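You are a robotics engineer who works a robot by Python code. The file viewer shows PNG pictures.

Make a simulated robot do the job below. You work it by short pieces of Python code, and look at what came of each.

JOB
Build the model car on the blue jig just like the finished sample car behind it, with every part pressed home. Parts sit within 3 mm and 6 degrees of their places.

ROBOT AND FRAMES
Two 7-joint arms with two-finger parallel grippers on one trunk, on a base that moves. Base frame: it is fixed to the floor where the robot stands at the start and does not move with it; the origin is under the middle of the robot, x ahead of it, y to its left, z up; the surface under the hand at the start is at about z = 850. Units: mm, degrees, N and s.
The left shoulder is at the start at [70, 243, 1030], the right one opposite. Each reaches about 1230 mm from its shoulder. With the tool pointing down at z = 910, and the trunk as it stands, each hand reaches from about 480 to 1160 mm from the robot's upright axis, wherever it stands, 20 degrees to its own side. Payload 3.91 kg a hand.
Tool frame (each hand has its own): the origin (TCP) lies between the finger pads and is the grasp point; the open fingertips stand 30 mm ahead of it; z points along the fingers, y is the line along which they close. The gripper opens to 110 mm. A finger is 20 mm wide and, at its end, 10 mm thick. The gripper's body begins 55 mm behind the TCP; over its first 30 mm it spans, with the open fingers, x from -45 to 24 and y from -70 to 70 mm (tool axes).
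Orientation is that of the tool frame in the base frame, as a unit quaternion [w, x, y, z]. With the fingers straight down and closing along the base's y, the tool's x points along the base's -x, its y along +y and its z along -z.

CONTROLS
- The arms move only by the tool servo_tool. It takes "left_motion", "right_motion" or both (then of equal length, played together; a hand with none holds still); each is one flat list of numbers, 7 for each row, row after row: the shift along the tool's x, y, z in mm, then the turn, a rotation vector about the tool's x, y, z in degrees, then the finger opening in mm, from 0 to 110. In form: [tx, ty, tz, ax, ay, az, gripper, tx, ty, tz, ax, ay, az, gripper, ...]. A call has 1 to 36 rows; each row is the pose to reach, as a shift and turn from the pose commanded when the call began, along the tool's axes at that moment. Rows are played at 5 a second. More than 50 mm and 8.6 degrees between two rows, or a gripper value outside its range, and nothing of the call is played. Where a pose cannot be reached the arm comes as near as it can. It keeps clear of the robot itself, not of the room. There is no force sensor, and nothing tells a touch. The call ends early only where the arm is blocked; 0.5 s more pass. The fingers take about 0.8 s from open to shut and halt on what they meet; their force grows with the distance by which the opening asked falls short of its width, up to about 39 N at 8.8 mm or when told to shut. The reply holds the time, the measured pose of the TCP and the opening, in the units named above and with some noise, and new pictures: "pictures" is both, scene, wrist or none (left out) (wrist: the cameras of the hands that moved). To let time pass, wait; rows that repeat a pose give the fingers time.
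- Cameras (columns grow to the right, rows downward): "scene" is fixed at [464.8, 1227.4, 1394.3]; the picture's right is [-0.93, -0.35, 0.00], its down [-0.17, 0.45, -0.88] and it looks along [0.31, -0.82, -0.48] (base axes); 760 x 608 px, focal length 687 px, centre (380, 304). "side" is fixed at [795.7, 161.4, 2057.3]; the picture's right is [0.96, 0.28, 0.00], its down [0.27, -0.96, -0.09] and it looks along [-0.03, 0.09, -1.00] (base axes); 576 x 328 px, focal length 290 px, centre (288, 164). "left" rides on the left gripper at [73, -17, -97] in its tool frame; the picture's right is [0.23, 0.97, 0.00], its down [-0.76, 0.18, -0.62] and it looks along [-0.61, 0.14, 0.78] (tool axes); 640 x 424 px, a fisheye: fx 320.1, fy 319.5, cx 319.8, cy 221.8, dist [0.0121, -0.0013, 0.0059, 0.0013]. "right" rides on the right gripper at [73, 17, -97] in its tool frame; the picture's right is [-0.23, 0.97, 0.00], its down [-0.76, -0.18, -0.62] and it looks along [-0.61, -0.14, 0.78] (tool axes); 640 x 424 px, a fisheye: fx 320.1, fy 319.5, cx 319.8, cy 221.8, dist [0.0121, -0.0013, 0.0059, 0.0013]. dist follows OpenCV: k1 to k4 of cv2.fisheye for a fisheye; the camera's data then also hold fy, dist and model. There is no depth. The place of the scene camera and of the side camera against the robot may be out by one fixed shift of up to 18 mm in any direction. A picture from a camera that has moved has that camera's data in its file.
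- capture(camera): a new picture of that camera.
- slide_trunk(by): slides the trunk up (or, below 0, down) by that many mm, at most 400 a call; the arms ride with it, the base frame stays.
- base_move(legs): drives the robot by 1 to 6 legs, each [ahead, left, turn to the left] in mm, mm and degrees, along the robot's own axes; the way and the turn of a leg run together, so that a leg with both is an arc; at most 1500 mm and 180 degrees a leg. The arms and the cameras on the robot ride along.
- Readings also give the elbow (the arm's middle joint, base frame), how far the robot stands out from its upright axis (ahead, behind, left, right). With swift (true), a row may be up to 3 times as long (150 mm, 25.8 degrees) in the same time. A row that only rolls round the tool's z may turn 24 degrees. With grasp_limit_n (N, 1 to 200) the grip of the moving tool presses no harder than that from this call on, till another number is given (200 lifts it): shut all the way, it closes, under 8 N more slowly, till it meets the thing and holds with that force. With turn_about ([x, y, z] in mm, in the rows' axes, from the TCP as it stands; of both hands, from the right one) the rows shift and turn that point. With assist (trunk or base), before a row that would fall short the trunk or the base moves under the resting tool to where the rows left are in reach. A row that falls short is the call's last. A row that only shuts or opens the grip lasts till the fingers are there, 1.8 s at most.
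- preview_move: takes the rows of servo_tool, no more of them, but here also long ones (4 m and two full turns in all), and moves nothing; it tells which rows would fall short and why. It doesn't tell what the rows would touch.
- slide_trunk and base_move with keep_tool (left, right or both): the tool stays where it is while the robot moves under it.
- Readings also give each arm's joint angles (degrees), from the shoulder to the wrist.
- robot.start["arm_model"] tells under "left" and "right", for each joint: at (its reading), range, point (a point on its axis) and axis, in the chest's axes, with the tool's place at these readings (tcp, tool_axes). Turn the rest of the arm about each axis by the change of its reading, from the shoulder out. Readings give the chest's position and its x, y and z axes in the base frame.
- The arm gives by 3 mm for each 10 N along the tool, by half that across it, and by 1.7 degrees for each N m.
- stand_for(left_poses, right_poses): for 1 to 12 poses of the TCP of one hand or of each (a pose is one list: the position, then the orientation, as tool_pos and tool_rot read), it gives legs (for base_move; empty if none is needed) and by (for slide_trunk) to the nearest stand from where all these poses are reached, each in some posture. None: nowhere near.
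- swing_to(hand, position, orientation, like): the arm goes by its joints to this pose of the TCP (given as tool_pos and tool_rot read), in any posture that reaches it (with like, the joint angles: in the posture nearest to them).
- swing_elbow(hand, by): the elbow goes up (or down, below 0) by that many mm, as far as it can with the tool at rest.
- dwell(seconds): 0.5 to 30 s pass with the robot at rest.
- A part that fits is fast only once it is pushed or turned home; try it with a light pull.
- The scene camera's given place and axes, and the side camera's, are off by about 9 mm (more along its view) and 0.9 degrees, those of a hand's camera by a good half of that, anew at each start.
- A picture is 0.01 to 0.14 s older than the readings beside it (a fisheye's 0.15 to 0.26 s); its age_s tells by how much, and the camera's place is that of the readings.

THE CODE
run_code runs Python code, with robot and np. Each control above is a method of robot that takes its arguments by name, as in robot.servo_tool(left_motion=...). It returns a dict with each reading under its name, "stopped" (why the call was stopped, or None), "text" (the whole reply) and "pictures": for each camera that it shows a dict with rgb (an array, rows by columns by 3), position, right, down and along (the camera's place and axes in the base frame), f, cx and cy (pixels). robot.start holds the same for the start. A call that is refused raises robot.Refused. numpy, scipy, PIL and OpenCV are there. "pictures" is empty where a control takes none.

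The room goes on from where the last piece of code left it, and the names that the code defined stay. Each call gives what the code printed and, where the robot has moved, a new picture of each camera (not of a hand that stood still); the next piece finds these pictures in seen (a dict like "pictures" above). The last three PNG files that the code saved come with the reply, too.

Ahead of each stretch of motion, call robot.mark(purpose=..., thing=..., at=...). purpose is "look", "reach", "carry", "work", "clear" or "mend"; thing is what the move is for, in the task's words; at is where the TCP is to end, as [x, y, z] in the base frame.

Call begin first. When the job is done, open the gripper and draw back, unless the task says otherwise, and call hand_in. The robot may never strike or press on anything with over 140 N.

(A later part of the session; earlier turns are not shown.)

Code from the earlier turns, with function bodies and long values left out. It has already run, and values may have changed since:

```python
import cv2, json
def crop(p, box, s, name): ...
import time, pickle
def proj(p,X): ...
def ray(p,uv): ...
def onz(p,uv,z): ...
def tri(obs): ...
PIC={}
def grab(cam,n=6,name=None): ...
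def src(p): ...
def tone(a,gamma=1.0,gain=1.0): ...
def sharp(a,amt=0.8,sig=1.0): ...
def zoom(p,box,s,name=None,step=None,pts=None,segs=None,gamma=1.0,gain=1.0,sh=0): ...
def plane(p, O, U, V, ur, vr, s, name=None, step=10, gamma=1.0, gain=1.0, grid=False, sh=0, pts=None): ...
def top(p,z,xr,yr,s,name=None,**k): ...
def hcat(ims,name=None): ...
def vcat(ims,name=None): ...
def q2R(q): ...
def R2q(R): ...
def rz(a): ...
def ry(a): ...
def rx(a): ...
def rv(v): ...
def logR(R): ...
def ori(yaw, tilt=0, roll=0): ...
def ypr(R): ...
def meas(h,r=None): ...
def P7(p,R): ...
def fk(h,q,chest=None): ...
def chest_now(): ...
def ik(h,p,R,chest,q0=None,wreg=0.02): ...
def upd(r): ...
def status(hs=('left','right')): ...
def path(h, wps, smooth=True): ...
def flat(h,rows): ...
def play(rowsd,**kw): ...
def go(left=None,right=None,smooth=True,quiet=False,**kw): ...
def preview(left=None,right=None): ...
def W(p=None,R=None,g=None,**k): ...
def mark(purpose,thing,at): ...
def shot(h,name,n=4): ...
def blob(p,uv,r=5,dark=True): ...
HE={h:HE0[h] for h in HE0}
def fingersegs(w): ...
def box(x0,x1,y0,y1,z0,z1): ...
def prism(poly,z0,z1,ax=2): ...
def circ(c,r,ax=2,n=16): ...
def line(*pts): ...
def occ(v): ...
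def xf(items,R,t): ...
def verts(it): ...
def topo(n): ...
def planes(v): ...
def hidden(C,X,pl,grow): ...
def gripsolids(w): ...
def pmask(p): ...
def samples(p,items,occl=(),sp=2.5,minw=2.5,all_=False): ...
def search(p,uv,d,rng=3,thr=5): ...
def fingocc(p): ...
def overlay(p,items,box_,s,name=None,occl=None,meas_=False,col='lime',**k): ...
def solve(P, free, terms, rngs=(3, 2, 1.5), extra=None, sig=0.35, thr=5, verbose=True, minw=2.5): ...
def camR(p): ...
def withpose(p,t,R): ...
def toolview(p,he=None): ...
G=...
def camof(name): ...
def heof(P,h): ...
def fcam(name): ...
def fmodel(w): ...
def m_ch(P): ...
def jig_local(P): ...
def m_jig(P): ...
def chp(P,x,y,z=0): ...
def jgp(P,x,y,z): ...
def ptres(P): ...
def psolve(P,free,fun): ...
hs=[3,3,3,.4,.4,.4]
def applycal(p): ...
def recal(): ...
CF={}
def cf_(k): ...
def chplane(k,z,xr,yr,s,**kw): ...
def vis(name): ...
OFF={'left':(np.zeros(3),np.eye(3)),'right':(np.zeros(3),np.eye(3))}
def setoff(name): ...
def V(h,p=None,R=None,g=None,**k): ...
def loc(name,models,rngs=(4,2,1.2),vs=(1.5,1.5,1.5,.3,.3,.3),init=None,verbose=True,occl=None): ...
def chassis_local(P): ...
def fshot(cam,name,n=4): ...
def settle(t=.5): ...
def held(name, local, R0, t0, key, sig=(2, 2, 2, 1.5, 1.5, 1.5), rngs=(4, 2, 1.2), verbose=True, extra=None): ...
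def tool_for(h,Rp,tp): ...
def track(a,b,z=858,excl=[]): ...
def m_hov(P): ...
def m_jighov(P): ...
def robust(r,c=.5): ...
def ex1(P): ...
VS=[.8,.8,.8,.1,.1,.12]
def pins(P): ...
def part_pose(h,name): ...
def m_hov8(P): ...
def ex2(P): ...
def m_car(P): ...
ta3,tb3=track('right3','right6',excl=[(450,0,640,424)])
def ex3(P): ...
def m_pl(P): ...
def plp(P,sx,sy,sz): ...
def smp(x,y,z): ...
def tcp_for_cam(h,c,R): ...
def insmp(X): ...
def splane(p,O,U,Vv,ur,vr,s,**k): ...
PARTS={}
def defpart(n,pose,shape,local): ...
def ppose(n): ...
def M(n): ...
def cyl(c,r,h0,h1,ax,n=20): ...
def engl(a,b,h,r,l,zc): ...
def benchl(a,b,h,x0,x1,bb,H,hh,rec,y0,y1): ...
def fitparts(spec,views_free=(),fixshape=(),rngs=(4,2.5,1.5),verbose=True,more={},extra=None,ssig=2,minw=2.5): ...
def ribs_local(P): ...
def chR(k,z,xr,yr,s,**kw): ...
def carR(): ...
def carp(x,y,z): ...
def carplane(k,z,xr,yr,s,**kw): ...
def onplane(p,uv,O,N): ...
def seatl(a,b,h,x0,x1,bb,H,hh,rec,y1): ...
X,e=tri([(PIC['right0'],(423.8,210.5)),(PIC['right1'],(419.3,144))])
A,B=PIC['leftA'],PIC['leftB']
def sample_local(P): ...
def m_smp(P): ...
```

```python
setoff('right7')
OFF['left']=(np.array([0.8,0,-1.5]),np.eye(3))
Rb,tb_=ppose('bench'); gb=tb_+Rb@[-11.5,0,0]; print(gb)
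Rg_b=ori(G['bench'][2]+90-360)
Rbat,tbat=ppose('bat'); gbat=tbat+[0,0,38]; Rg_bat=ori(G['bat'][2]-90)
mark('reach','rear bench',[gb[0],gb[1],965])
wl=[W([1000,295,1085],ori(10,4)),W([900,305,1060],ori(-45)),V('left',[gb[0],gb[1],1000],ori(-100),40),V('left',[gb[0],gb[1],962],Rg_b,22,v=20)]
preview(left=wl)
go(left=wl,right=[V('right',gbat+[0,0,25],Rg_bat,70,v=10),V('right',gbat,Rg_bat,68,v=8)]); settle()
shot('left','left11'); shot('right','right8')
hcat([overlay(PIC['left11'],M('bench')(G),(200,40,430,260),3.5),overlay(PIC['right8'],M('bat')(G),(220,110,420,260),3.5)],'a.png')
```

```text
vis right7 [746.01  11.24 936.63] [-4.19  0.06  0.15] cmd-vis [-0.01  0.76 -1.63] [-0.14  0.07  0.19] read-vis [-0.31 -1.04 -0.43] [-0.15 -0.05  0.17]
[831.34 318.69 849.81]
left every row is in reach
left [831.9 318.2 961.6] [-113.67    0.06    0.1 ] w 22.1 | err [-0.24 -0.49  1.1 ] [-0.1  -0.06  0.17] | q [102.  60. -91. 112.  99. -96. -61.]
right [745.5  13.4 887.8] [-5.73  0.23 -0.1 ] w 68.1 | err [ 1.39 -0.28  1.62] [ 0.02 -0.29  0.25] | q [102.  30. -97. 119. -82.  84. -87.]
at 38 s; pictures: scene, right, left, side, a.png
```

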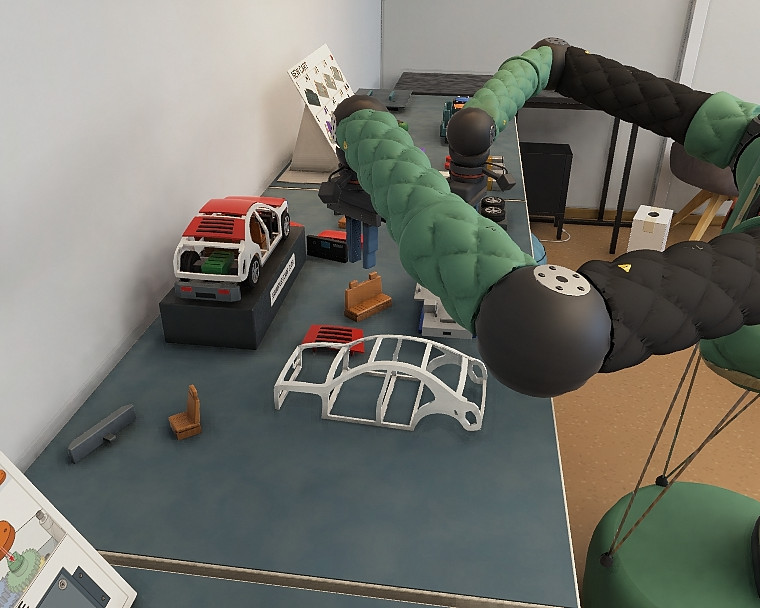

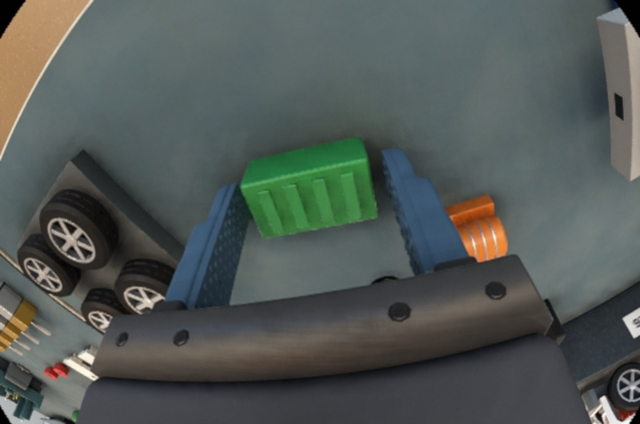

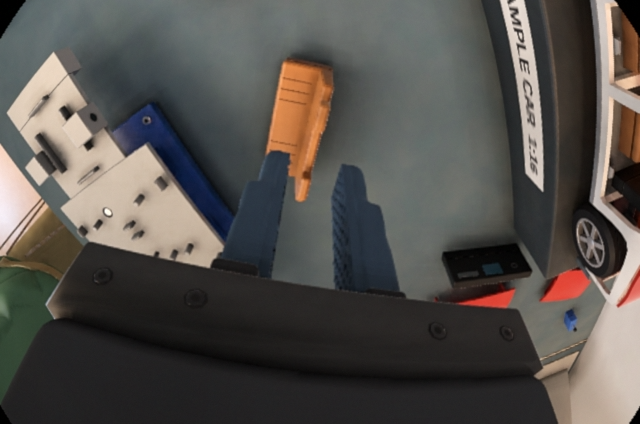

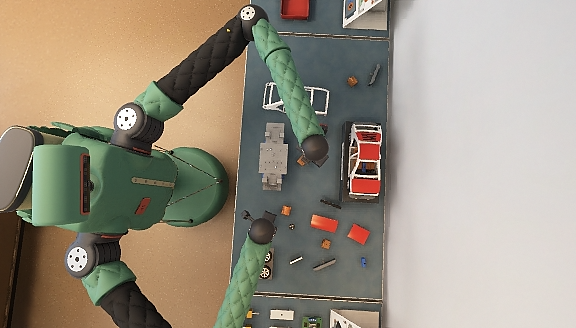

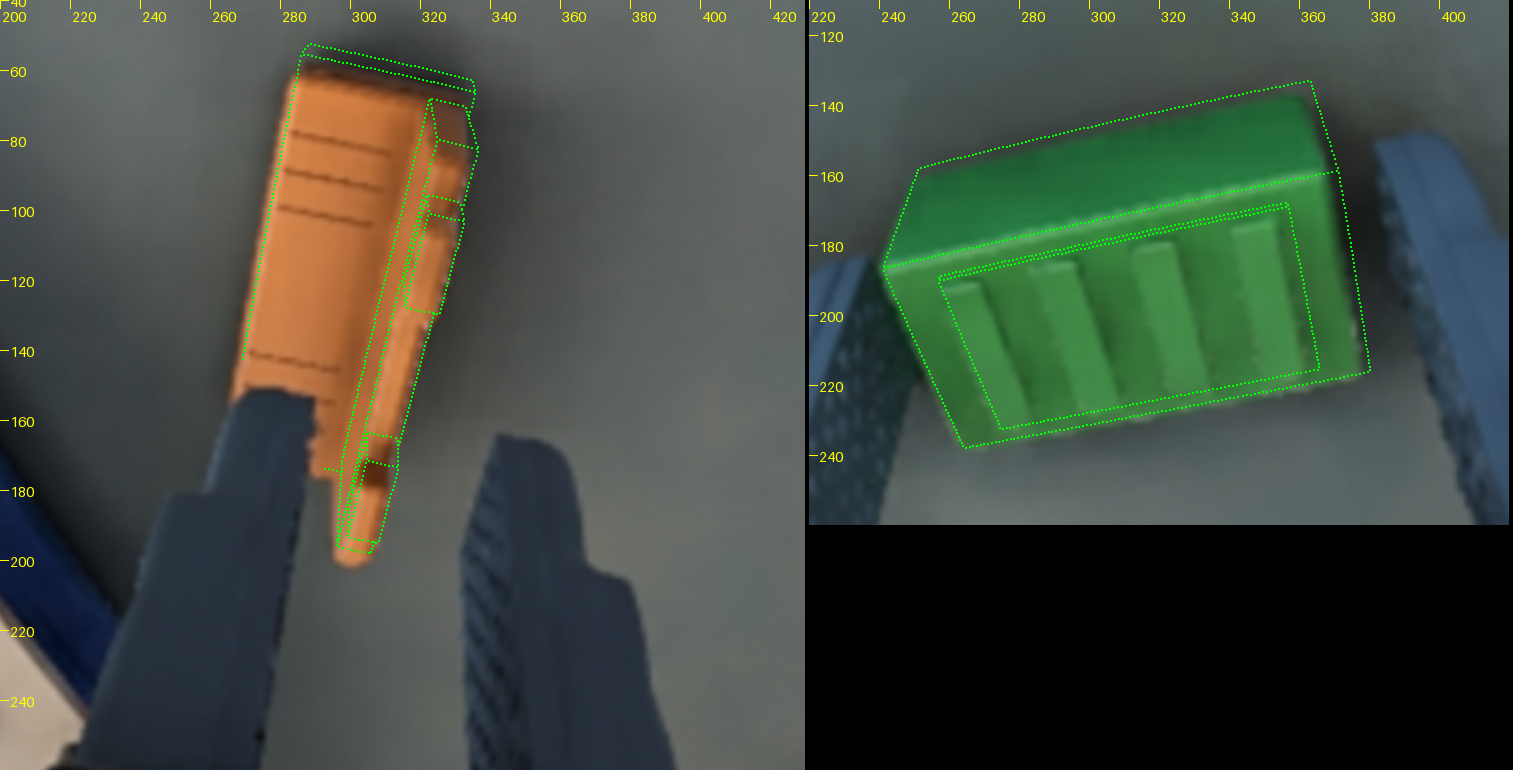

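```python
def batl(a,b,h,pit,rw,rl,rh,zb): return [box(-a,a,-b,b,zb,h)]+[box((i-1.5)*pit-rw,(i-1.5)*pit+rw,-rl,rl,h,h+rh) for i in range(4)]
defpart('bat',[744.5,12.9,83.8],[27.2,15.3,24.5,12.3,2.6,11.5,1.2,.8],batl)
def benchl(a,b,h,x0,x1,bb,H,hh,rec,y0,y1,zb):
    r2=rec*(hh-h)/(H-h)
    return [box(-a,a,-b,b,zb,h),prism([(x0,h),(x1,h),(x1-rec,H),(x0-rec,H)],-bb,bb,1)]+[prism([(x0-rec+.5,H),(x1-rec-.5,H),(x1-r2-.5,hh),(x0-r2+.5,hh)],s*y0,s*y1,1) for s in(-1,1)]
defpart('bench',[820,323,156],[14.5,39.5,13.3,-14.5,-8.3,38,45,54.5,.9,13.6,28.7,.5],benchl)
def m_carjig(P): return m_car(P)+m_jig(P)
G['v_left11']=np.zeros(6); loc('left11',[m_car],rngs=(6,3,1.5))
G['v_right8']=np.r_[1.,0,0,0,0,0]; 
fitparts({'bat':['right3','right7','right8'],'bench':['right3','left0','left1','scene1','left11']},views_free=['right8'],rngs=(4,2.5),verbose=False)
def alltm():
    T=[('ch'+k,cf_(k),m_ch,True) for k in('left0','left1','left2','left3','left5','scene0')]+[('jig'+k,cf_(k),m_jig,True) for k in('left0','right3','scene0')]
    T+=[('f'+k,fcam(k),fmodel(PIC[k]['w']),False) for k in('left0','left5','leftA','right0','right3','right7','right8')]
    T+=[('car'+k,cf_(k),m_carjig,True) for k in('left9','right6','scene7','left11','right7','right8')]
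    T+=[('bat'+k,cf_(k),M('bat'),True) for k in('right3','right7','right8','scene1')]+[('eng'+k,cf_(k),M('eng'),True) for k in('right3','right7','right8','left9','scene1')]
    T+=[('bench'+k,cf_(k),M('bench'),True) for k in('right3','left0','left1','scene1','left11')]
    T+=[('pl'+k,cf_(k),m_pl,True) for k in('scene0','left1','left11','right0','right1','leftB')]
    return T
free={'D_left':(hs,0),'D_right':(hs,0),'D_scene':([10,10,15,.7,.7,.7],0),'N_left':(.7,0),'N_right':(.7,0),'tz':(3,850),'ch':10,'chs':1.5,'jig':10,'jigs':2,'fing':([.3,.5,.3,.01],[10,30,0,0]),'car':([5,5,5,.05,.05,1],np.r_[G['car'][:3],0,0,0]),'pl':5,
  'bat':5,'bat_s':1,'eng':5,'eng_s':1,'bench':5,'bench_s':1}
for k in('left0','left1','left5','left9','left11','leftB','right0','right1','right3','right6','right7','right8'): G.setdefault('v_'+k,np.zeros(6)); free['v_'+k]=(VS,0)
for k in('left2','left3'): free['v_'+k]=([2,2,2,.3,.3,1],0)
def exA(P):
    X=onz(cf_('right3')(P),ta3,858); r=robust((proj(cf_('right6')(P),X)-tb3).ravel())/.3
    c=cf_('left5')(P); t,R=heof(P,'left'); Rt=camR(c).T@R; z=(c['position']-Rt@t)[2]-P['tz'][0]-P['chs'][3]
    return np.r_[r,(z-30.2)/.5]
t=time.time(); solve(G,free,alltm(),rngs=(2.5,1.5),extra=exA); recal(); print(time.time()-t, HE['left'][0],HE['right'][0])
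hcat([overlay(PIC['left11'],M('bench')(G),(240,40,370,220),4.5),overlay(PIC['right8'],M('bat')(G),(225,120,400,250),5)],'a.png')
overlay(PIC['left11'],m_carjig(G)+m_pl(G),(0,0,640,320),2.4,'b.png')
```

```text
left11:336/0.25
   v_left11 [ 1.76  1.12 -0.83  0.24  0.14 -0.37] +- [0.23 0.37 0.55 0.12 0.12 0.09]
vis left11 [833.54 320.85 961.31] [-114.09   -0.16   -0.14] cmd-vis [-1.4  -2.16 -0.81] [-0.2  -0.07  0.25] read-vis [-1.54 -2.65  0.69] [-0.3  -0.13  0.42]
chleft0:297/0.28 chleft1:135/0.22 chleft2:391/0.21 chleft3:500/0.22 chleft5:600/0.26 chscene0:398/0.15 jigleft0:218/0.26 jigright3:302/0.17 jigscene0:171/0.29 fleft0:163/0.22 fleft5:167/1.40 fleftA:95/0.37 fright0:179/0.29 fright3:177/0.30 fright7:159/0.25 fright8:163/0.40 carleft9:655/0.30 carright6:322/0.24 carscene7:143/0.29 carleft11:442/0.21 carright7:164/0.16 carright8:138/0.17 batright3:170/0.33 batright7:248/0.26 batright8:327/0.32 batscene1:26/0.36 engright3:36/0.21 engright7:37/0.15 engright8:40/0.10 engleft9:74/0.22 engscene1:38/0.46 benchright3:70/0.29 benchleft0:86/0.38 benchleft1:92/0.49 benchscene1:65/0.30 benchleft11:213/0.36 plscene0:190/0.30 plleft1:130/0.29 plleft11:257/0.19 plright0:135/0.23 plright1:126/0.18 plleftB:0/0.00
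   D_left [ 4.77  1.56 -1.94 -0.31  0.43  0.03] +- [0.38 0.51 0.54 0.05 0.05 0.04]
   D_right [ 3.73 -1.47 -5.32  0.09  0.02 -0.84] +- [0.51 0.57 0.58 0.06 0.05 0.04]
   D_scene [  9.84  -4.13 -14.63   0.22   0.08   0.55] +- [1.02 0.88 1.2  0.04 0.05 0.04]
   N_left [-1.01  0.04 -0.22] +- [0.37 0.37 0.54]
   N_right [ 0.05 -0.08 -0.15] +- [0.47 0.5  0.54]
   tz [850.13] +- [0.67]
   ch [663.09 711.22   0.51] +- [0.45 0.49 0.07]
   chs [ 60.74  55.41  35.88  14.42 126.61  89.22   8.82  37.77  20.13  13.79  35.51  12.04   4.32   3.82 108.95 145.12  94.62 126.57  -0.72] +- [0.08 0.07 0.05 0.07 0.16 0.12 0.03 0.06 0.05 0.05 0.08 0.07 0.05 0.1  0.2  0.19 0.13 0.16 0.07]
   jig [694.7  273.33 -76.98] +- [0.38 0.38 0.08]
   jigs [80.14 44.85  6.67 21.52 49.36 29.59 46.32 70.9  36.  ] +- [0.13 0.08 0.16 0.13 0.14 0.14 0.18 2.   2.  ]
   fing [ 9.68 29.9   0.8   0.  ] +- [0.03 0.37 0.05 0.01]
   car [694.89 272.81 901.05  -0.    -0.03   0.14] +- [0.37 0.38 0.65 0.03 0.04 0.06]
   pl [1033.87  357.3   -76.95  158.73   70.9    67.77] +- [0.54 0.51 0.07 0.31 0.16 0.14]
   bat [743.58  12.44  83.86] +- [0.48 0.53 0.12]
   bat_s [27.84 15.88 22.57 11.91  2.48 12.78  3.81  0.49] +- [0.09 0.06 0.35 0.04 0.03 0.1  0.15 0.41]
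   eng [803.14  86.63  91.51] +- [0.47 0.48 0.43]
   eng_s [16.99 16.37  7.32 11.51 15.86 16.74] +- [0.16 0.14 0.16 0.17 0.13 0.25]
   bench [819.25 321.95 155.73] +- [0.43 0.41 0.13]
   bench_s [ 15.73  40.32  13.59 -13.5   -7.52  37.4   45.33  54.1    1.75  15.28  29.28   0.05] +- [0.21 0.16 0.23 0.25 0.23 0.25 0.32 0.48 0.12 0.26 0.29 0.32]
   v_left0 [ 0.52  0.4  -0.09 -0.07 -0.02  0.  ] +- [0.53 0.51 0.45 0.06 0.08 0.05]
   v_left1 [-0.21  0.13  0.39 -0.1   0.02  0.01] +- [0.53 0.54 0.49 0.07 0.08 0.06]
   v_left5 [ 0.39 -0.83  0.49  0.05  0.06 -0.09] +- [0.53 0.55 0.37 0.06 0.05 0.06]
   v_left9 [-0.42 -0.2  -0.24  0.    0.04 -0.01] +- [0.45 0.46 0.37 0.05 0.07 0.06]
   v_left11 [ 0.26  0.21 -0.34  0.02  0.03 -0.06] +- [0.55 0.55 0.37 0.07 0.06 0.06]
   v_leftB [ 0.  0. -0. -0. -0.  0.] +- [0.8  0.8  0.8  0.1  0.1  0.12]
   v_right0 [ 0.38  0.29  0.75  0.05  0.02 -0.  ] +- [0.67 0.68 0.69 0.07 0.09 0.08]
   v_right1 [-0.31  0.44  0.36  0.03  0.01  0.03] +- [0.64 0.67 0.69 0.08 0.09 0.09]
   v_right3 [ 0.02 -0.06 -0.09 -0.06 -0.02 -0.04] +- [0.4  0.4  0.4  0.06 0.06 0.05]
   v_right6 [-0.    0.05 -0.01 -0.08 -0.   -0.03] +- [0.4  0.4  0.39 0.06 0.06 0.05]
   v_right7 [ 0.82 -0.36 -0.25 -0.07 -0.04  0.11] +- [0.38 0.38 0.39 0.08 0.08 0.07]
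   v_right8 [-1.1   0.14 -0.72 -0.04 -0.01  0.07] +- [0.38 0.38 0.4  0.08 0.08 0.07]
   v_left2 [-0.02 -0.11 -1.63 -0.03 -0.16  0.05] +- [0.56 0.65 0.42 0.18 0.12 0.07]
   v_left3 [-0.47 -0.79 -0.33 -0.03 -0.08 -0.54] +- [0.54 0.56 0.36 0.11 0.07 0.07]
85.39771723747253 [ 74.07 -12.52 -99.71] [  77.55   21.76 -100.4 ]
at 38 s; pictures: a.png, b.png
```

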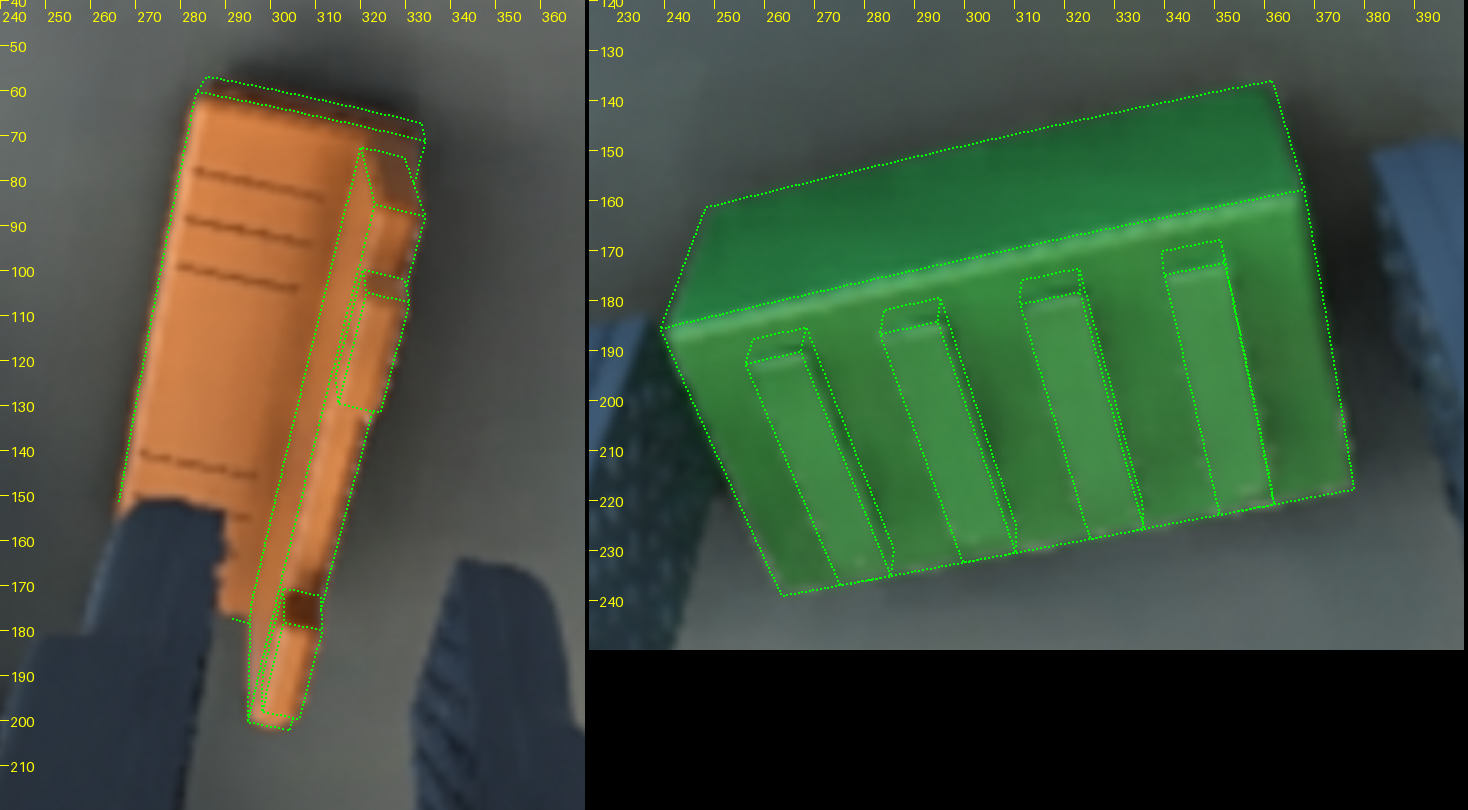

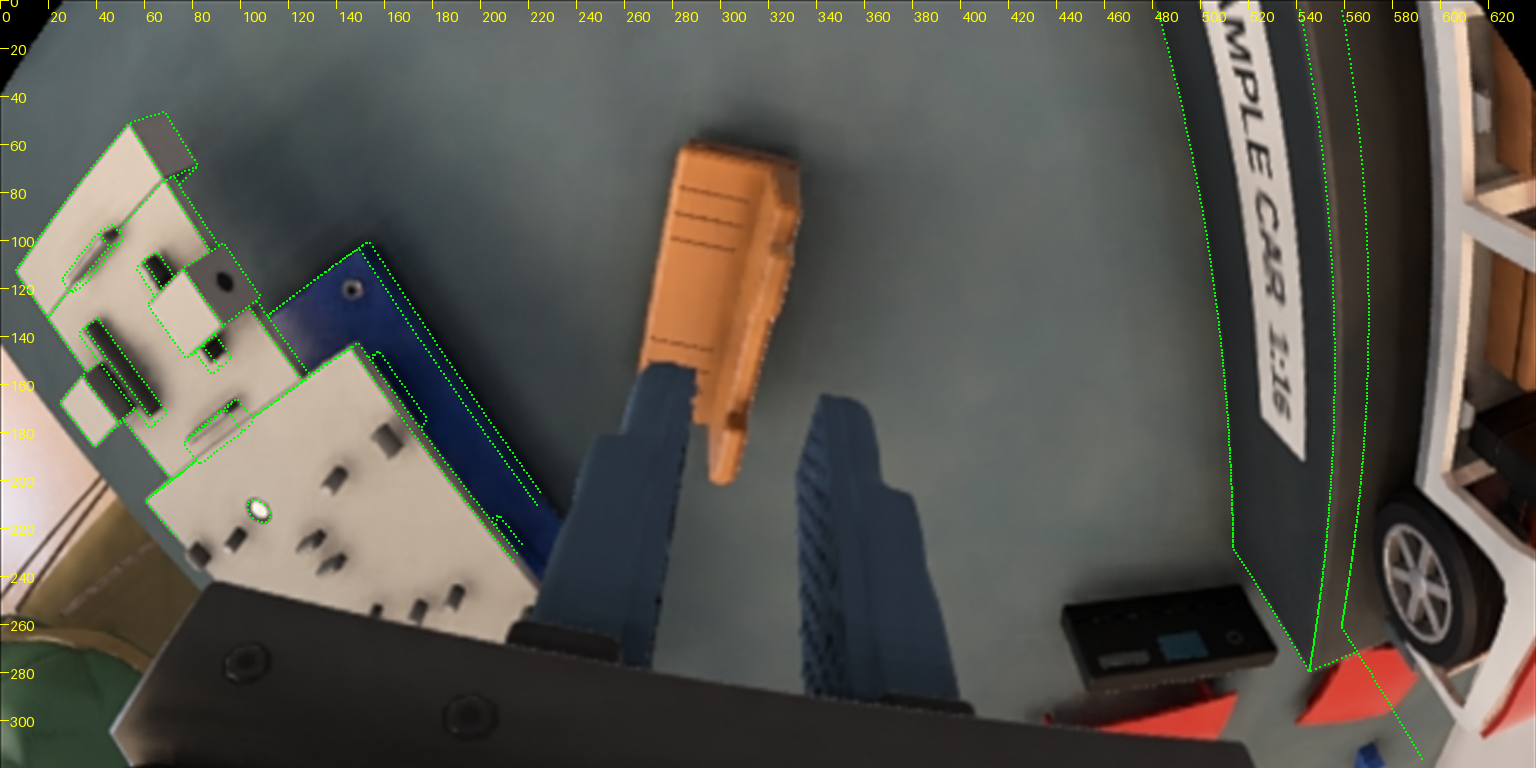

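```python
K0={h:(PIC[h+'0']['f'],PIC[h+'0']['fy'],PIC[h+'0']['cx'],PIC[h+'0']['cy'],PIC[h+'0']['dist'].copy()) for h in('left','right')}
G['K_left']=np.zeros(5);G['K_right']=np.zeros(5)
def withK(q,P):
    if q['cam'] in K0:
        f,fy,cx,cy,d=K0[q['cam']]; k=P['K_'+q['cam']]; q['f']=f+k[0]; q['fy']=fy+k[0]+k[4]; q['cx']=cx+k[1]; q['cy']=cy+k[2]; q['dist']=d+[k[3]/100,0,0,0]
    return q
_camof=camof
def camof(name):
    c=_camof(name); return lambda P: withK(c(P),P)
def fcam(name): return lambda P: withK(toolview(PIC[name],heof(P,PIC[name]['cam'])),P)
CF.clear()
def applycal(p):
    n=[k for k in PIC if PIC[k] is p][0]; p.setdefault('rawR',camR(p['raw'])); q=camof(n)(G)
    for k in('position','Rc','right','down','along','f','fy','cx','cy','dist'):
        if k in q: p[k]=q[k]
free['K_left']=([2,2,2,.5,.5],0); free['K_right']=([2,2,2,.5,.5],0); free['N_left']=(1.2,0); free['N_right']=(1.2,0)
def exB(P):
    X=onz(cf_('right3')(P),ta3,858); return robust((proj(cf_('right6')(P),X)-tb3).ravel())/.3
G['fing'][2]=.3
T=alltm()+[('f'+k,fcam(k),fmodel(PIC[k]['w']),False) for k in('left11','left9')]
t=time.time(); solve(G,free,T,rngs=(3,1.5),extra=exB); recal(); print(time.time()-t, HE['left'][0],HE['right'][0])
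print(vis('left5')[0][2]-G['tz']-G['chs'][3], vis('left9')[0][2]-G['car'][2])
```

```text
chleft0:297/0.26 chleft1:135/0.19 chleft2:383/0.21 chleft3:504/0.21 chleft5:602/0.25 chscene0:398/0.15 jigleft0:223/0.28 jigright3:301/0.19 jigscene0:172/0.27 fleft0:163/0.34 fleft5:172/0.75 fleftA:97/0.43 fright0:181/0.41 fright3:179/0.27 fright7:162/0.35 fright8:165/0.59 carleft9:657/0.29 carright6:323/0.21 carscene7:143/0.28 carleft11:444/0.19 carright7:164/0.16 carright8:139/0.17 batright3:170/0.30 batright7:248/0.24 batright8:311/0.33 batscene1:25/0.30 engright3:36/0.23 engright7:45/0.17 engright8:42/0.10 engleft9:75/0.23 engscene1:38/0.44 benchright3:89/0.38 benchleft0:86/0.37 benchleft1:93/0.40 benchscene1:65/0.34 benchleft11:217/0.36 plscene0:190/0.26 plleft1:132/0.29 plleft11:257/0.20 plright0:135/0.17 plright1:126/0.18 plleftB:0/0.00 fleft11:142/0.46 fleft9:150/0.58
   D_left [ 4.41  0.93 -0.46 -0.29  0.32  0.24] +- [0.42 0.67 0.8  0.09 0.15 0.04]
   D_right [ 4.1  -1.18 -3.07  0.62 -0.21 -0.89] +- [0.64 0.76 0.89 0.16 0.2  0.04]
   D_scene [ 12.68  -3.75 -15.64   0.24   0.24   0.65] +- [1.07 1.05 1.33 0.04 0.06 0.05]
   N_left [-1.64 -0.3  -0.4 ] +- [0.42 0.41 0.83]
   N_right [ 0.58 -0.25  0.03] +- [0.58 0.62 0.83]
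   tz [849.28] +- [0.94]
   ch [661.88 711.34   0.73] +- [0.47 0.52 0.07]
   chs [ 60.74  55.48  35.95  14.36 126.62  89.22   8.83  37.8   20.14  13.82  35.5   12.05   4.31   3.82 108.95 145.37  94.66 126.75  -0.76] +- [0.09 0.08 0.06 0.08 0.18 0.13 0.03 0.06 0.05 0.06 0.08 0.07 0.05 0.1  0.22 0.22 0.14 0.19 0.07]
   jig [694.81 273.26 -76.74] +- [0.41 0.42 0.09]
   jigs [80.21 44.99  6.65 21.54 49.41 29.63 46.28 70.9  36.  ] +- [0.14 0.09 0.16 0.14 0.15 0.15 0.19 2.   2.  ]
   fing [ 9.59 30.06  0.38  0.  ] +- [0.03 0.48 0.03 0.01]
   car [695.06 272.69 900.17   0.    -0.02   0.38] +- [0.4  0.41 0.92 0.04 0.04 0.07]
   pl [1034.17  358.61  -76.67  158.9    71.19   67.56] +- [0.59 0.54 0.07 0.34 0.17 0.16]
   bat [744.55  12.54  83.79] +- [0.53 0.62 0.12]
   bat_s [27.85 15.88 22.39 11.92  2.48 12.78  3.83  0.16] +- [0.1  0.06 0.36 0.05 0.03 0.1  0.15 0.41]
   eng [803.98  86.76  91.47] +- [0.52 0.55 0.4 ]
   eng_s [17.   16.38  7.36 11.6  15.87 16.73] +- [0.17 0.14 0.15 0.17 0.13 0.26]
   bench [819.3  322.51 156.01] +- [0.45 0.44 0.13]
   bench_s [ 15.68  40.27  13.68 -13.48  -7.54  37.68  45.41  54.35   1.78  15.37  29.12   0.07] +- [0.2  0.16 0.24 0.24 0.22 0.23 0.31 0.51 0.12 0.32 0.29 0.32]
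   v_left0 [ 0.68  0.08 -0.48 -0.08 -0.02 -0.05] +- [0.55 0.52 0.48 0.06 0.08 0.06]
   v_left1 [ 0.01  0.18  0.2  -0.09  0.03 -0.04] +- [0.54 0.54 0.51 0.07 0.08 0.06]
   v_left5 [-0.63 -0.65  0.71  0.04  0.05 -0.12] +- [0.56 0.58 0.4  0.07 0.05 0.06]
   v_left9 [-0.15 -0.5  -0.    0.    0.05 -0.04] +- [0.49 0.51 0.39 0.05 0.07 0.06]
   v_left11 [ 0.02  0.42 -0.28  0.07  0.07 -0.12] +- [0.6  0.6  0.38 0.07 0.06 0.06]
   v_leftB [ 0.  0.  0. -0.  0. -0.] +- [0.8  0.8  0.8  0.1  0.1  0.12]
   v_right0 [ 0.75  0.42  0.71  0.08 -0.01 -0.05] +- [0.67 0.69 0.7  0.08 0.09 0.08]
   v_right1 [ 0.28  0.67  0.45  0.07 -0.05 -0.04] +- [0.66 0.68 0.7  0.08 0.09 0.09]
   v_right3 [ 0.12 -0.37 -0.09 -0.07 -0.04 -0.02] +- [0.43 0.42 0.42 0.06 0.06 0.06]
   v_right6 [ 0.11 -0.22 -0.07 -0.1  -0.01 -0.01] +- [0.42 0.42 0.41 0.06 0.06 0.06]
   v_right7 [ 0.63 -0.28 -0.24 -0.02 -0.04  0.09] +- [0.4  0.4  0.41 0.08 0.08 0.07]
   v_right8 [-1.43  0.36 -0.62 -0.01  0.02  0.03] +- [0.41 0.4  0.45 0.08 0.08 0.07]
   v_left2 [-0.64 -0.45 -1.42 -0.04 -0.07 -0.02] +- [0.58 0.67 0.43 0.18 0.13 0.07]
   v_left3 [-1.44 -0.45 -0.19 -0.02 -0.07 -0.57] +- [0.57 0.59 0.38 0.11 0.07 0.07]
   K_left [-1.23 -0.79  0.25 -0.02 -0.38] +- [0.4  0.84 0.53 0.09 0.21]
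   K_right [-1.58  1.45  2.89  0.03 -0.3 ] +- [0.67 1.14 0.94 0.1  0.34]
75.19181370735168 [ 72.94 -13.1  -98.34] [ 76.41  21.58 -98.62]
[31.41] 31.564566407300276
at 38 s; pictures: none, as the robot has not moved
```

```python
G['K_left']=np.zeros(5);G['K_right']=np.zeros(5); free.pop('K_left');free.pop('K_right'); free['N_left']=(1.,0); free['N_right']=(1.,0)
solve(G,free,T,rngs=(1.5,),extra=exB,verbose=False); recal()
for k in('D_left','D_right','tz','car','chs','fing','bench','bench_s','bat','bat_s','eng','eng_s'): print(k,G[k])
print(HE['left'][0],HE['right'][0],vis('left5')[0][2]-G['tz']-G['chs'][3], vis('left9')[0][2]-G['car'][2])
A,B=PIC['leftA'],PIC['leftB']
def whitemask(p,dil=3):
    a=p['rgbf']; mn=a.min(2); m=((mn>165)&(a.max(2)-mn<60))|((a[...,0]>150)&(a[...,1]<110)&(a[...,0]>2.0*a[...,1])&(a[...,2]>.55*a[...,1]))
    return cv2.dilate(m.astype(np.uint8),np.ones((2*dil+1,2*dil+1),np.uint8))
_pmask=pmask
def pmask(p):
    m=_pmask(p)
    if 'imask' in p: m[p['imask']>0]=0
    return m
A['imask']=whitemask(A,2); B['imask']=whitemask(B,2)
G['so']=np.array([-37.8,10.8,46,21.4,24.3,-55.5]); G['smp'][2]+=.8
G['seatA_s'][3:5]=[-14,-8]; G['seatA_s'][8]=1.8
def sample_local(P):
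    bx,sx,dx,cx,sy,wy=P['so']; I=np.eye(3)
    s=chassis_local(P)[:9]+xf(PARTS['bench']['local'](P),I,np.array([bx,0,0]))+xf(PARTS['dash']['local'](P),I,np.array([dx,0,0]))+xf(PARTS['con']['local'](P),I,np.array([cx,0,0]))
    for g in(-1,1): s+=xf(PARTS['seatA']['local'](P),I,np.array([sx,g*sy,0]))
    s+=xf(PARTS['bat']['local'](P),I,np.array([-97.2,0,0]))+[occ(box(-17.7,-11.8,-50,50,0,6))]
    return s
def m_rim(P): return xf([circ((x,P['so'][5],4.8),17.2,1,24) for x in(89.3,-94.6)],rz(P['smp'][3]),P['smp'][:3])
for k in('leftA','leftB'): G['v_'+k]=np.zeros(6)
PIC['A2']={k:v for k,v in A.items() if k!='imask'}
cfA2=lambda P:{k:v for k,v in cf_('leftA')(P).items() if k!='imask'}
solve(G,{'smp':[3,3,3,.2],'so':([2,2,.1,.1,.1,2],G['so'].copy()),'v_leftA':(VS,0),'v_leftB':(VS,0),'dash_s':1,'con_s':1,'seatA_s':1},[('A',cf_('leftA'),m_smp,True),('B',cf_('leftB'),m_smp,True),('rimA',cfA2,m_rim,True)]+[('rim'+k,cf_(k),m_rim,True) for k in('left11','right7','scene0')],rngs=(3,2,1.3)); del PIC['A2']; recal()
overlay(A,m_smp(G),(235,0,525,110),5.3,'a.png',gamma=.7)
overlay(B,m_smp(G),(330,40,520,210),6,'b.png',gamma=.7)
```

```text
D_left [ 4.75  0.75 -1.34 -0.36  0.26  0.27]
D_right [ 3.85 -0.92 -2.45  0.47 -0.33 -0.79]
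tz [849.39]
car [695.   272.6  900.22  -0.02  -0.03   0.5 ]
chs [ 60.71  55.39  35.88  14.39 126.48  89.18   8.8   37.74  20.09  13.78  35.45  12.06   4.22   3.8  108.9  144.95  94.49 127.84  -0.81]
fing [ 9.65 30.08  0.28  0.  ]
bench [819.08 322.56 156.09]
bench_s [ 15.68  40.22  13.68 -13.32  -7.55  37.87  44.89  53.74   2.01  15.66  29.08   0.45]
bat [745.37  13.3   83.88]
bat_s [27.82 16.32 22.28 11.92  2.57 12.76  3.4  -0.26]
eng [804.23  86.99  91.46]
eng_s [17.23 16.    7.28 11.51 15.81 16.7 ]
[ 73.09 -13.03 -98.7 ] [ 77.32  20.92 -98.48] [31.42] 31.545470766324456
A:363/0.46 B:231/0.30 rimA:32/0.21 rimleft11:38/0.37 rimright7:0/0.00 rimscene0:48/0.29
   smp [1036.5   353.3   938.48  -76.68] +- [0.34 0.35 0.29 0.07]
   so [-37.34  10.29  45.99  21.4   24.28 -57.13] +- [0.12 0.56 0.09 0.1  0.08 0.15]
   v_leftA [ 0.09  1.76 -0.7   0.1  -0.02 -0.03] +- [0.36 0.38 0.33 0.08 0.08 0.08]
   v_leftB [ 0.72  0.63  0.35  0.01 -0.07  0.03] +- [0.38 0.49 0.57 0.09 0.09 0.09]
   dash_s [ 4.97 40.51 36.13] +- [0.08 0.58 0.35]
   con_s [17.39  6.65 18.54] +- [0.26 0.11 0.25]
   seatA_s [ 16.01  16.11  13.45 -15.13  -7.61  15.28  47.23  56.99   2.09   7.24] +- [0.56 0.14 0.23 0.57 0.55 0.17 0.36 0.32 0.2  0.24]
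at 38 s; pictures: a.png, b.png
```

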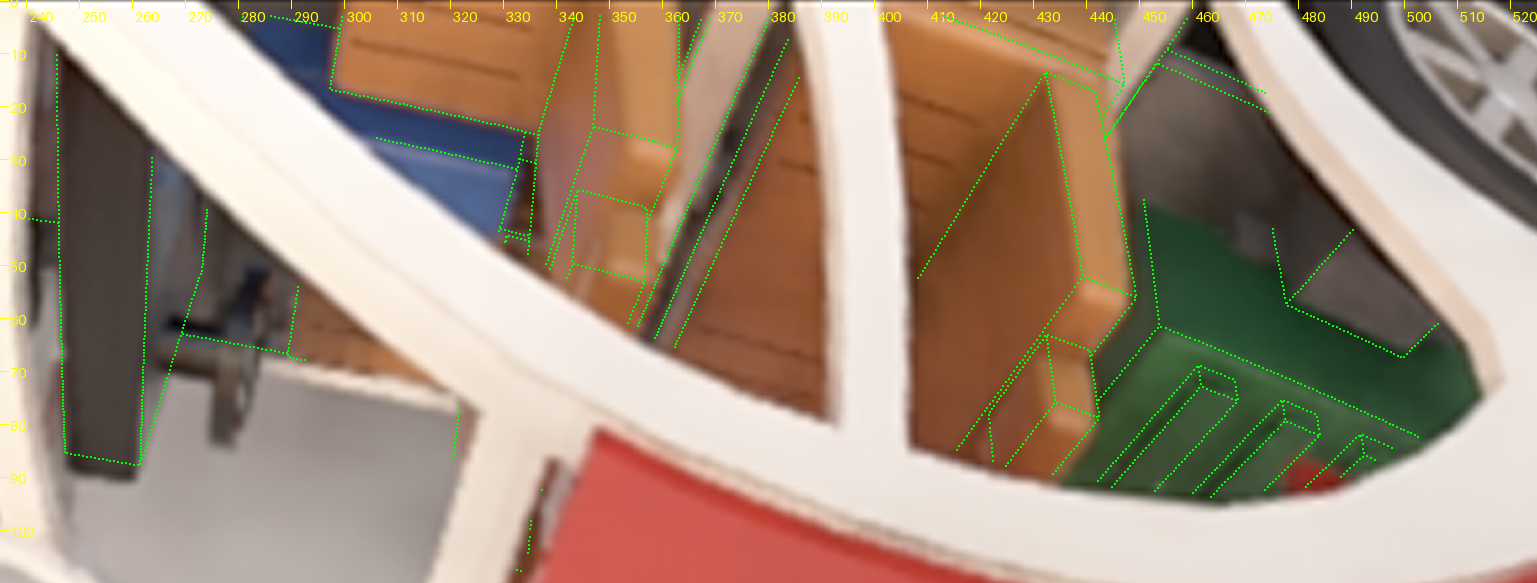

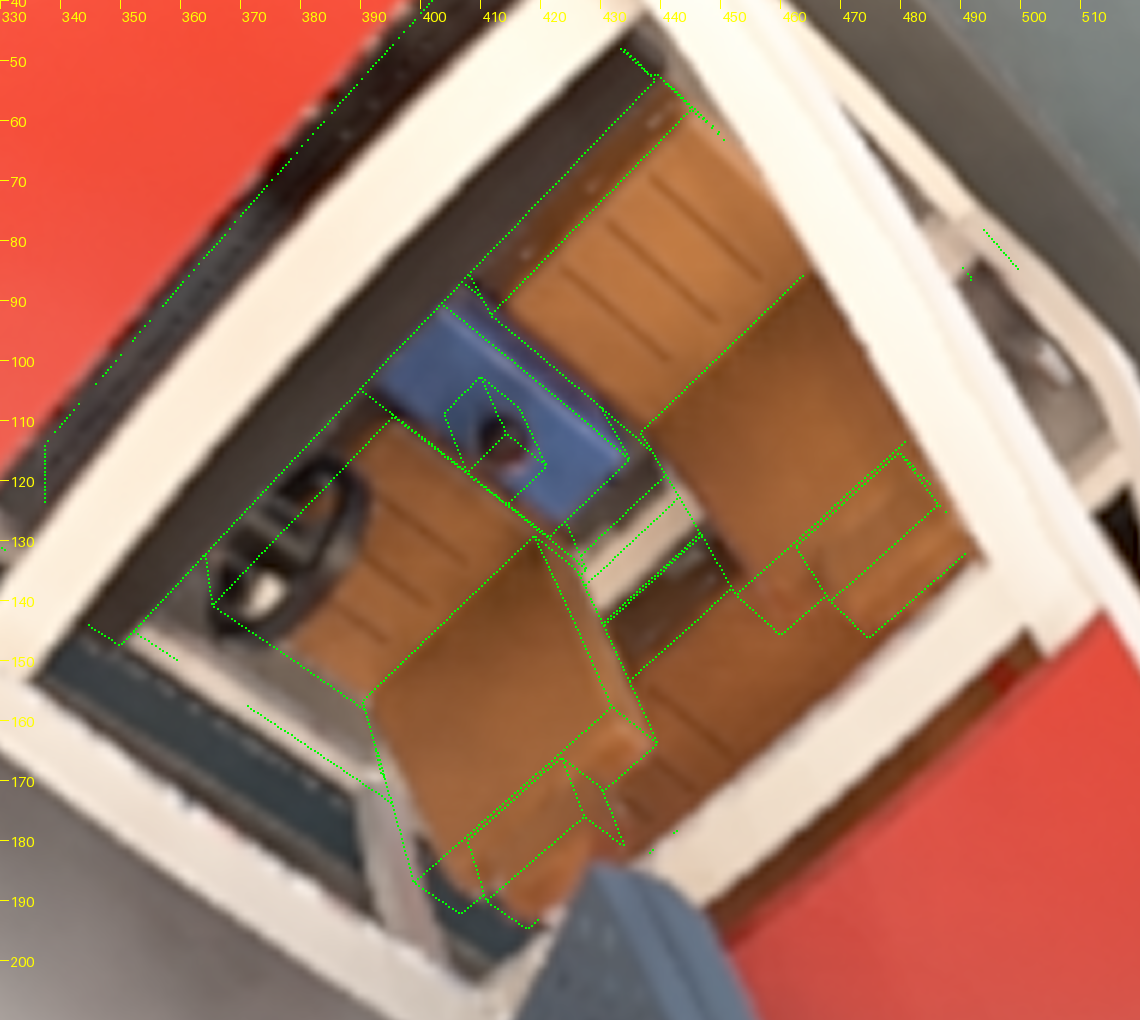

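```python
TIP=31.4
setoff('left11'); setoff('right8')
Rb,tb_=ppose('bench'); Rrel_b=ry(-3.7)@ori(90); grel_b=np.array([-12.7,0,49.4])
gb=tb_+Rb@grel_b; Rg_b=Rb@Rrel_b
Rbat,tbat=ppose('bat'); Rrel_bat=ori(-90); grel_bat=np.array([0,0,8+TIP]); gbat=tbat+Rbat@grel_bat; Rg_bat=Rbat@Rrel_bat
print(gb,ypr(Rg_b),gbat,ypr(Rg_bat))
mark('reach','rear bench',gb)
go(left=[V('left',gb-Rg_b[:,2]*35,Rg_b,20,v=20),V('left',gb,Rg_b,18,v=12)],right=[V('right',gbat,Rg_bat,62)]); settle()
shot('left','left12')
go(left=[W(g=0)],right=[W(g=0)]); settle()
shot('left','left13'); shot('right','right9')
hcat([overlay(PIC['left12'],M('bench')(G),(230,60,400,290),3.6),overlay(PIC['left13'],M('bench')(G),(230,60,400,290),3.6)],'a.png')
```

```text
vis left11 [831.76 320.75 961.71] [-113.77    0.01    0.03] cmd-vis [ 0.38 -2.06 -1.21] [ 0.02  0.02 -0.07] read-vis [ 0.24 -2.55  0.29] [-0.08 -0.04  0.1 ]
vis right8 [745.52  13.93 887.58] [-5.95  0.08 -0.12] cmd-vis [-1.41 -0.25 -1.4 ] [-0.02  0.14 -0.04] read-vis [ 0.08 -0.53  0.22] [ 0.   -0.15  0.22]
[830.69 317.42 898.79] [-113.91   -0.     -3.7 ] [745.37  13.3  888.79] [-6.12 -0.    0.  ]
left [831.1 315.6 899.2] [-113.68   -0.35   -3.88] w 18.2 | err [0.03 0.24 1.62] [0.37 0.01 0.3 ] | q [ 99.  59. -94. 112.  97. -95. -60.]
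right [743.6  12.2 888.9] [-6.19  0.11  0.01] w 62.5 | err [-0.36 -0.85  1.51] [ 0.01 -0.25 -0.03] | q [102.  30. -97. 119. -82.  84. -87.]
left [829.9 316.4 898.9] [-113.67    0.03   -3.72] w 6.0 | err [-1.17  1.04  1.32] [-0.04  0.01  0.32] | q [ 99.  59. -94. 112.  97. -95. -60.]
right [743.4  12.2 888.6] [-6.31  0.01 -0.23] w 54.8 | err [-0.56 -0.85  1.21] [-0.21 -0.13 -0.15] | q [102.  30. -97. 118. -81.  85. -87.]
at 41 s; pictures: scene, right, left, side, a.png
```

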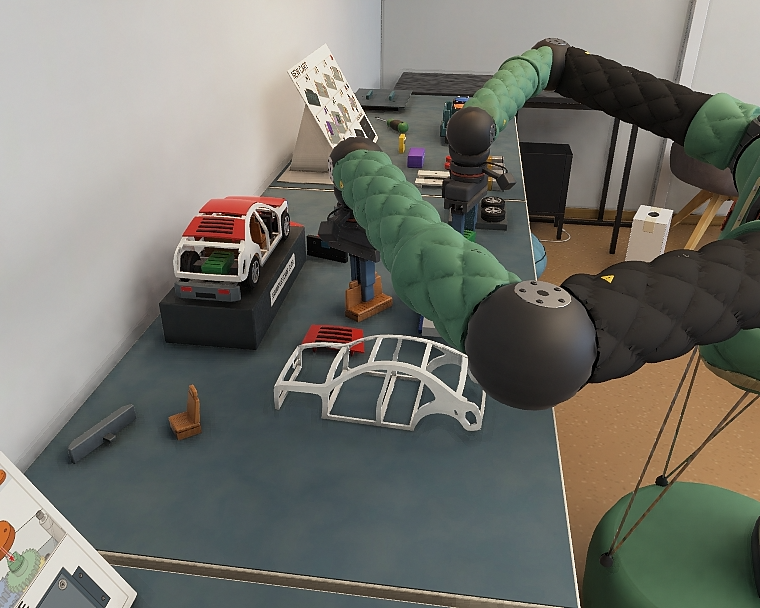

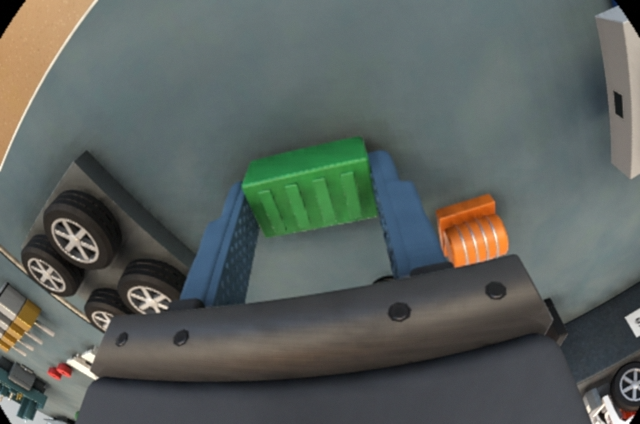

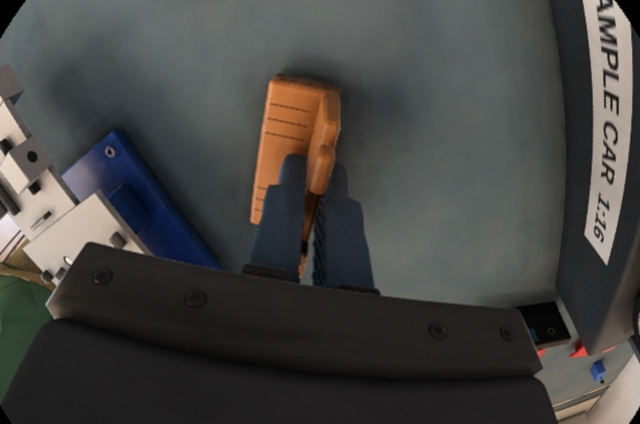

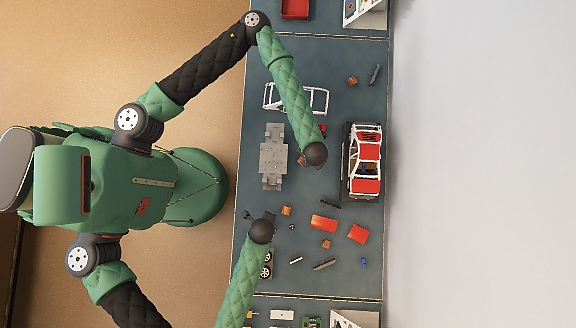

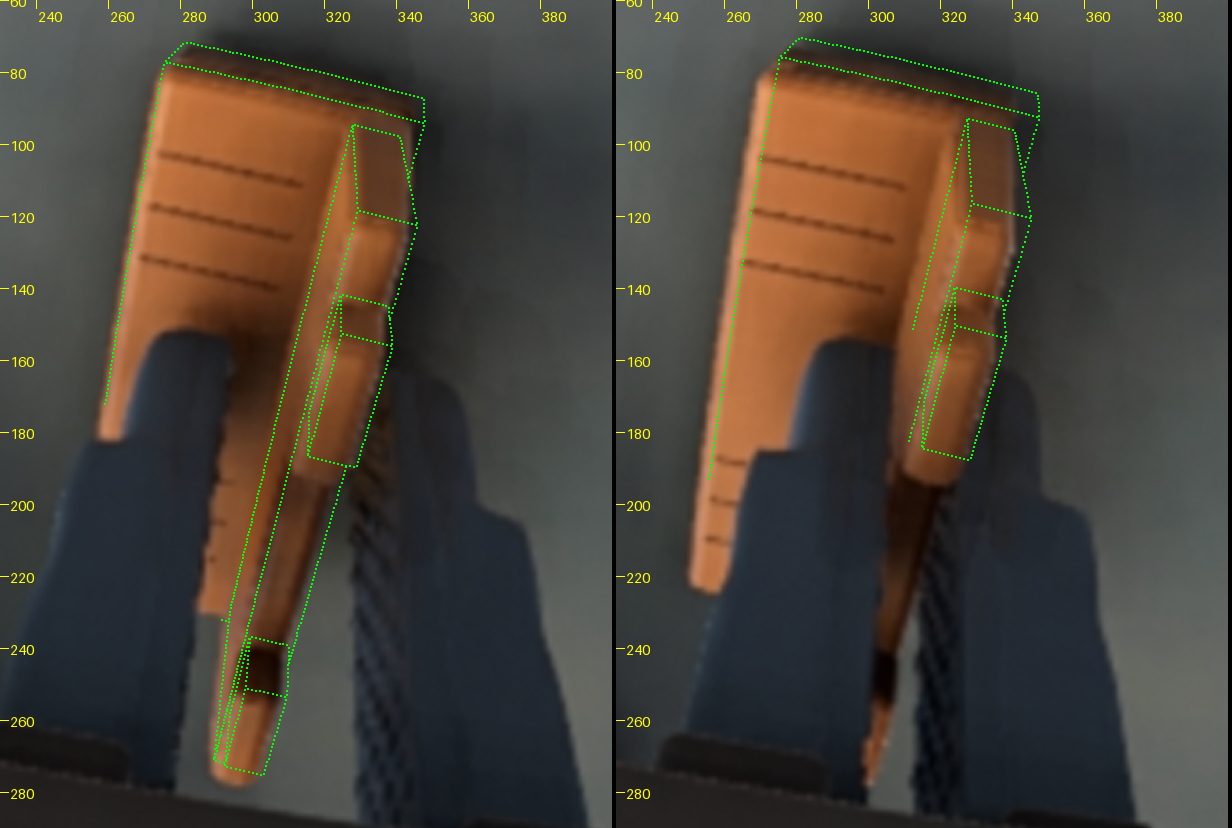

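```python
for k in('left12','left13'): loc(k,[m_carjig,m_pl],vs=(1.2,1.2,1.2,.12,.12,.15))
def benchl(a,b,h,x0,x1,bb,H,hh,rec,y0,y1,zb,ar):
    r2=rec*(hh-h)/(H-h)
    return [box(-ar,a,-b,b,zb,h),prism([(x0,h),(x1,h),(x1-rec,H),(x0-rec,H)],-bb,bb,1)]+[prism([(x0-rec+.2,H),(x1-rec-.2,H),(x1-r2-.2,hh),(x0-r2+.2,hh)],s*y0,s*y1,1) for s in(-1,1)]
defpart('bench',G['bench'],np.r_[G['bench_s'],14.2],benchl)
fitparts({'bench':['right3','left0','left1','scene1','left11','left12']},rngs=(3,2,1.3),ssig=1)
Rb,tb_=ppose('bench')
hcat([plane(PIC[k],tb_+[0,0,G['bench_s'][2]],Rb[:,0],Rb[:,1],(-25,25),(-48,48),9,step=5,grid=True,gamma=.7) for k in('left11','left12','left13')],'a.png')
hcat([overlay(PIC['left12'],M('bench')(G),(230,60,400,290),4,gamma=.7),overlay(PIC['scene1'],M('bench')(G),None,800,gamma=.7)],'b.png')
```

```text
left12:293/0.28 left12:201/0.21
   v_left12 [ 0.53 -0.18  0.08 -0.15  0.12 -0.06] +- [0.14 0.09 0.04 0.04 0.05 0.03]
vis left12 [830.56 317.55 898.34] [-113.85   -0.06   -3.83] cmd-vis [ 0.51 -2.19 -0.76] [-0.09 -0.07 -0.13] read-vis [ 0.54 -1.95  0.96] [ 0.12 -0.03  0.18]
left13:311/0.26 left13:201/0.21
   v_left13 [ 0.51  0.98 -0.19 -0.2   0.09 -0.06] +- [0.14 0.09 0.04 0.04 0.05 0.03]
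vis left13 [830.65 318.19 898.7 ] [-113.83    0.01   -3.83] cmd-vis [ 0.41 -2.83 -1.12] [-0.03 -0.1  -0.15] read-vis [-0.75 -1.79  0.2 ] [ 0.09 -0.12  0.16]
bench:right3:64/1.56 bench:left0:79/0.33 bench:left1:90/0.36 bench:scene1:65/0.51 bench:left11:210/0.49 bench:left12:257/0.44
   bench [819.42 323.01 155.81] +- [0.46 0.24 0.07]
   bench_s [ 15.77  39.76  13.97 -12.92  -7.23  37.6   45.78  54.16   1.94  16.66  28.44   0.87  15.  ] +- [0.5  0.14 0.19 0.5  0.5  0.13 0.25 0.34 0.07 0.25 0.17 0.27 0.52]
at 41 s; pictures: a.png, b.png
```

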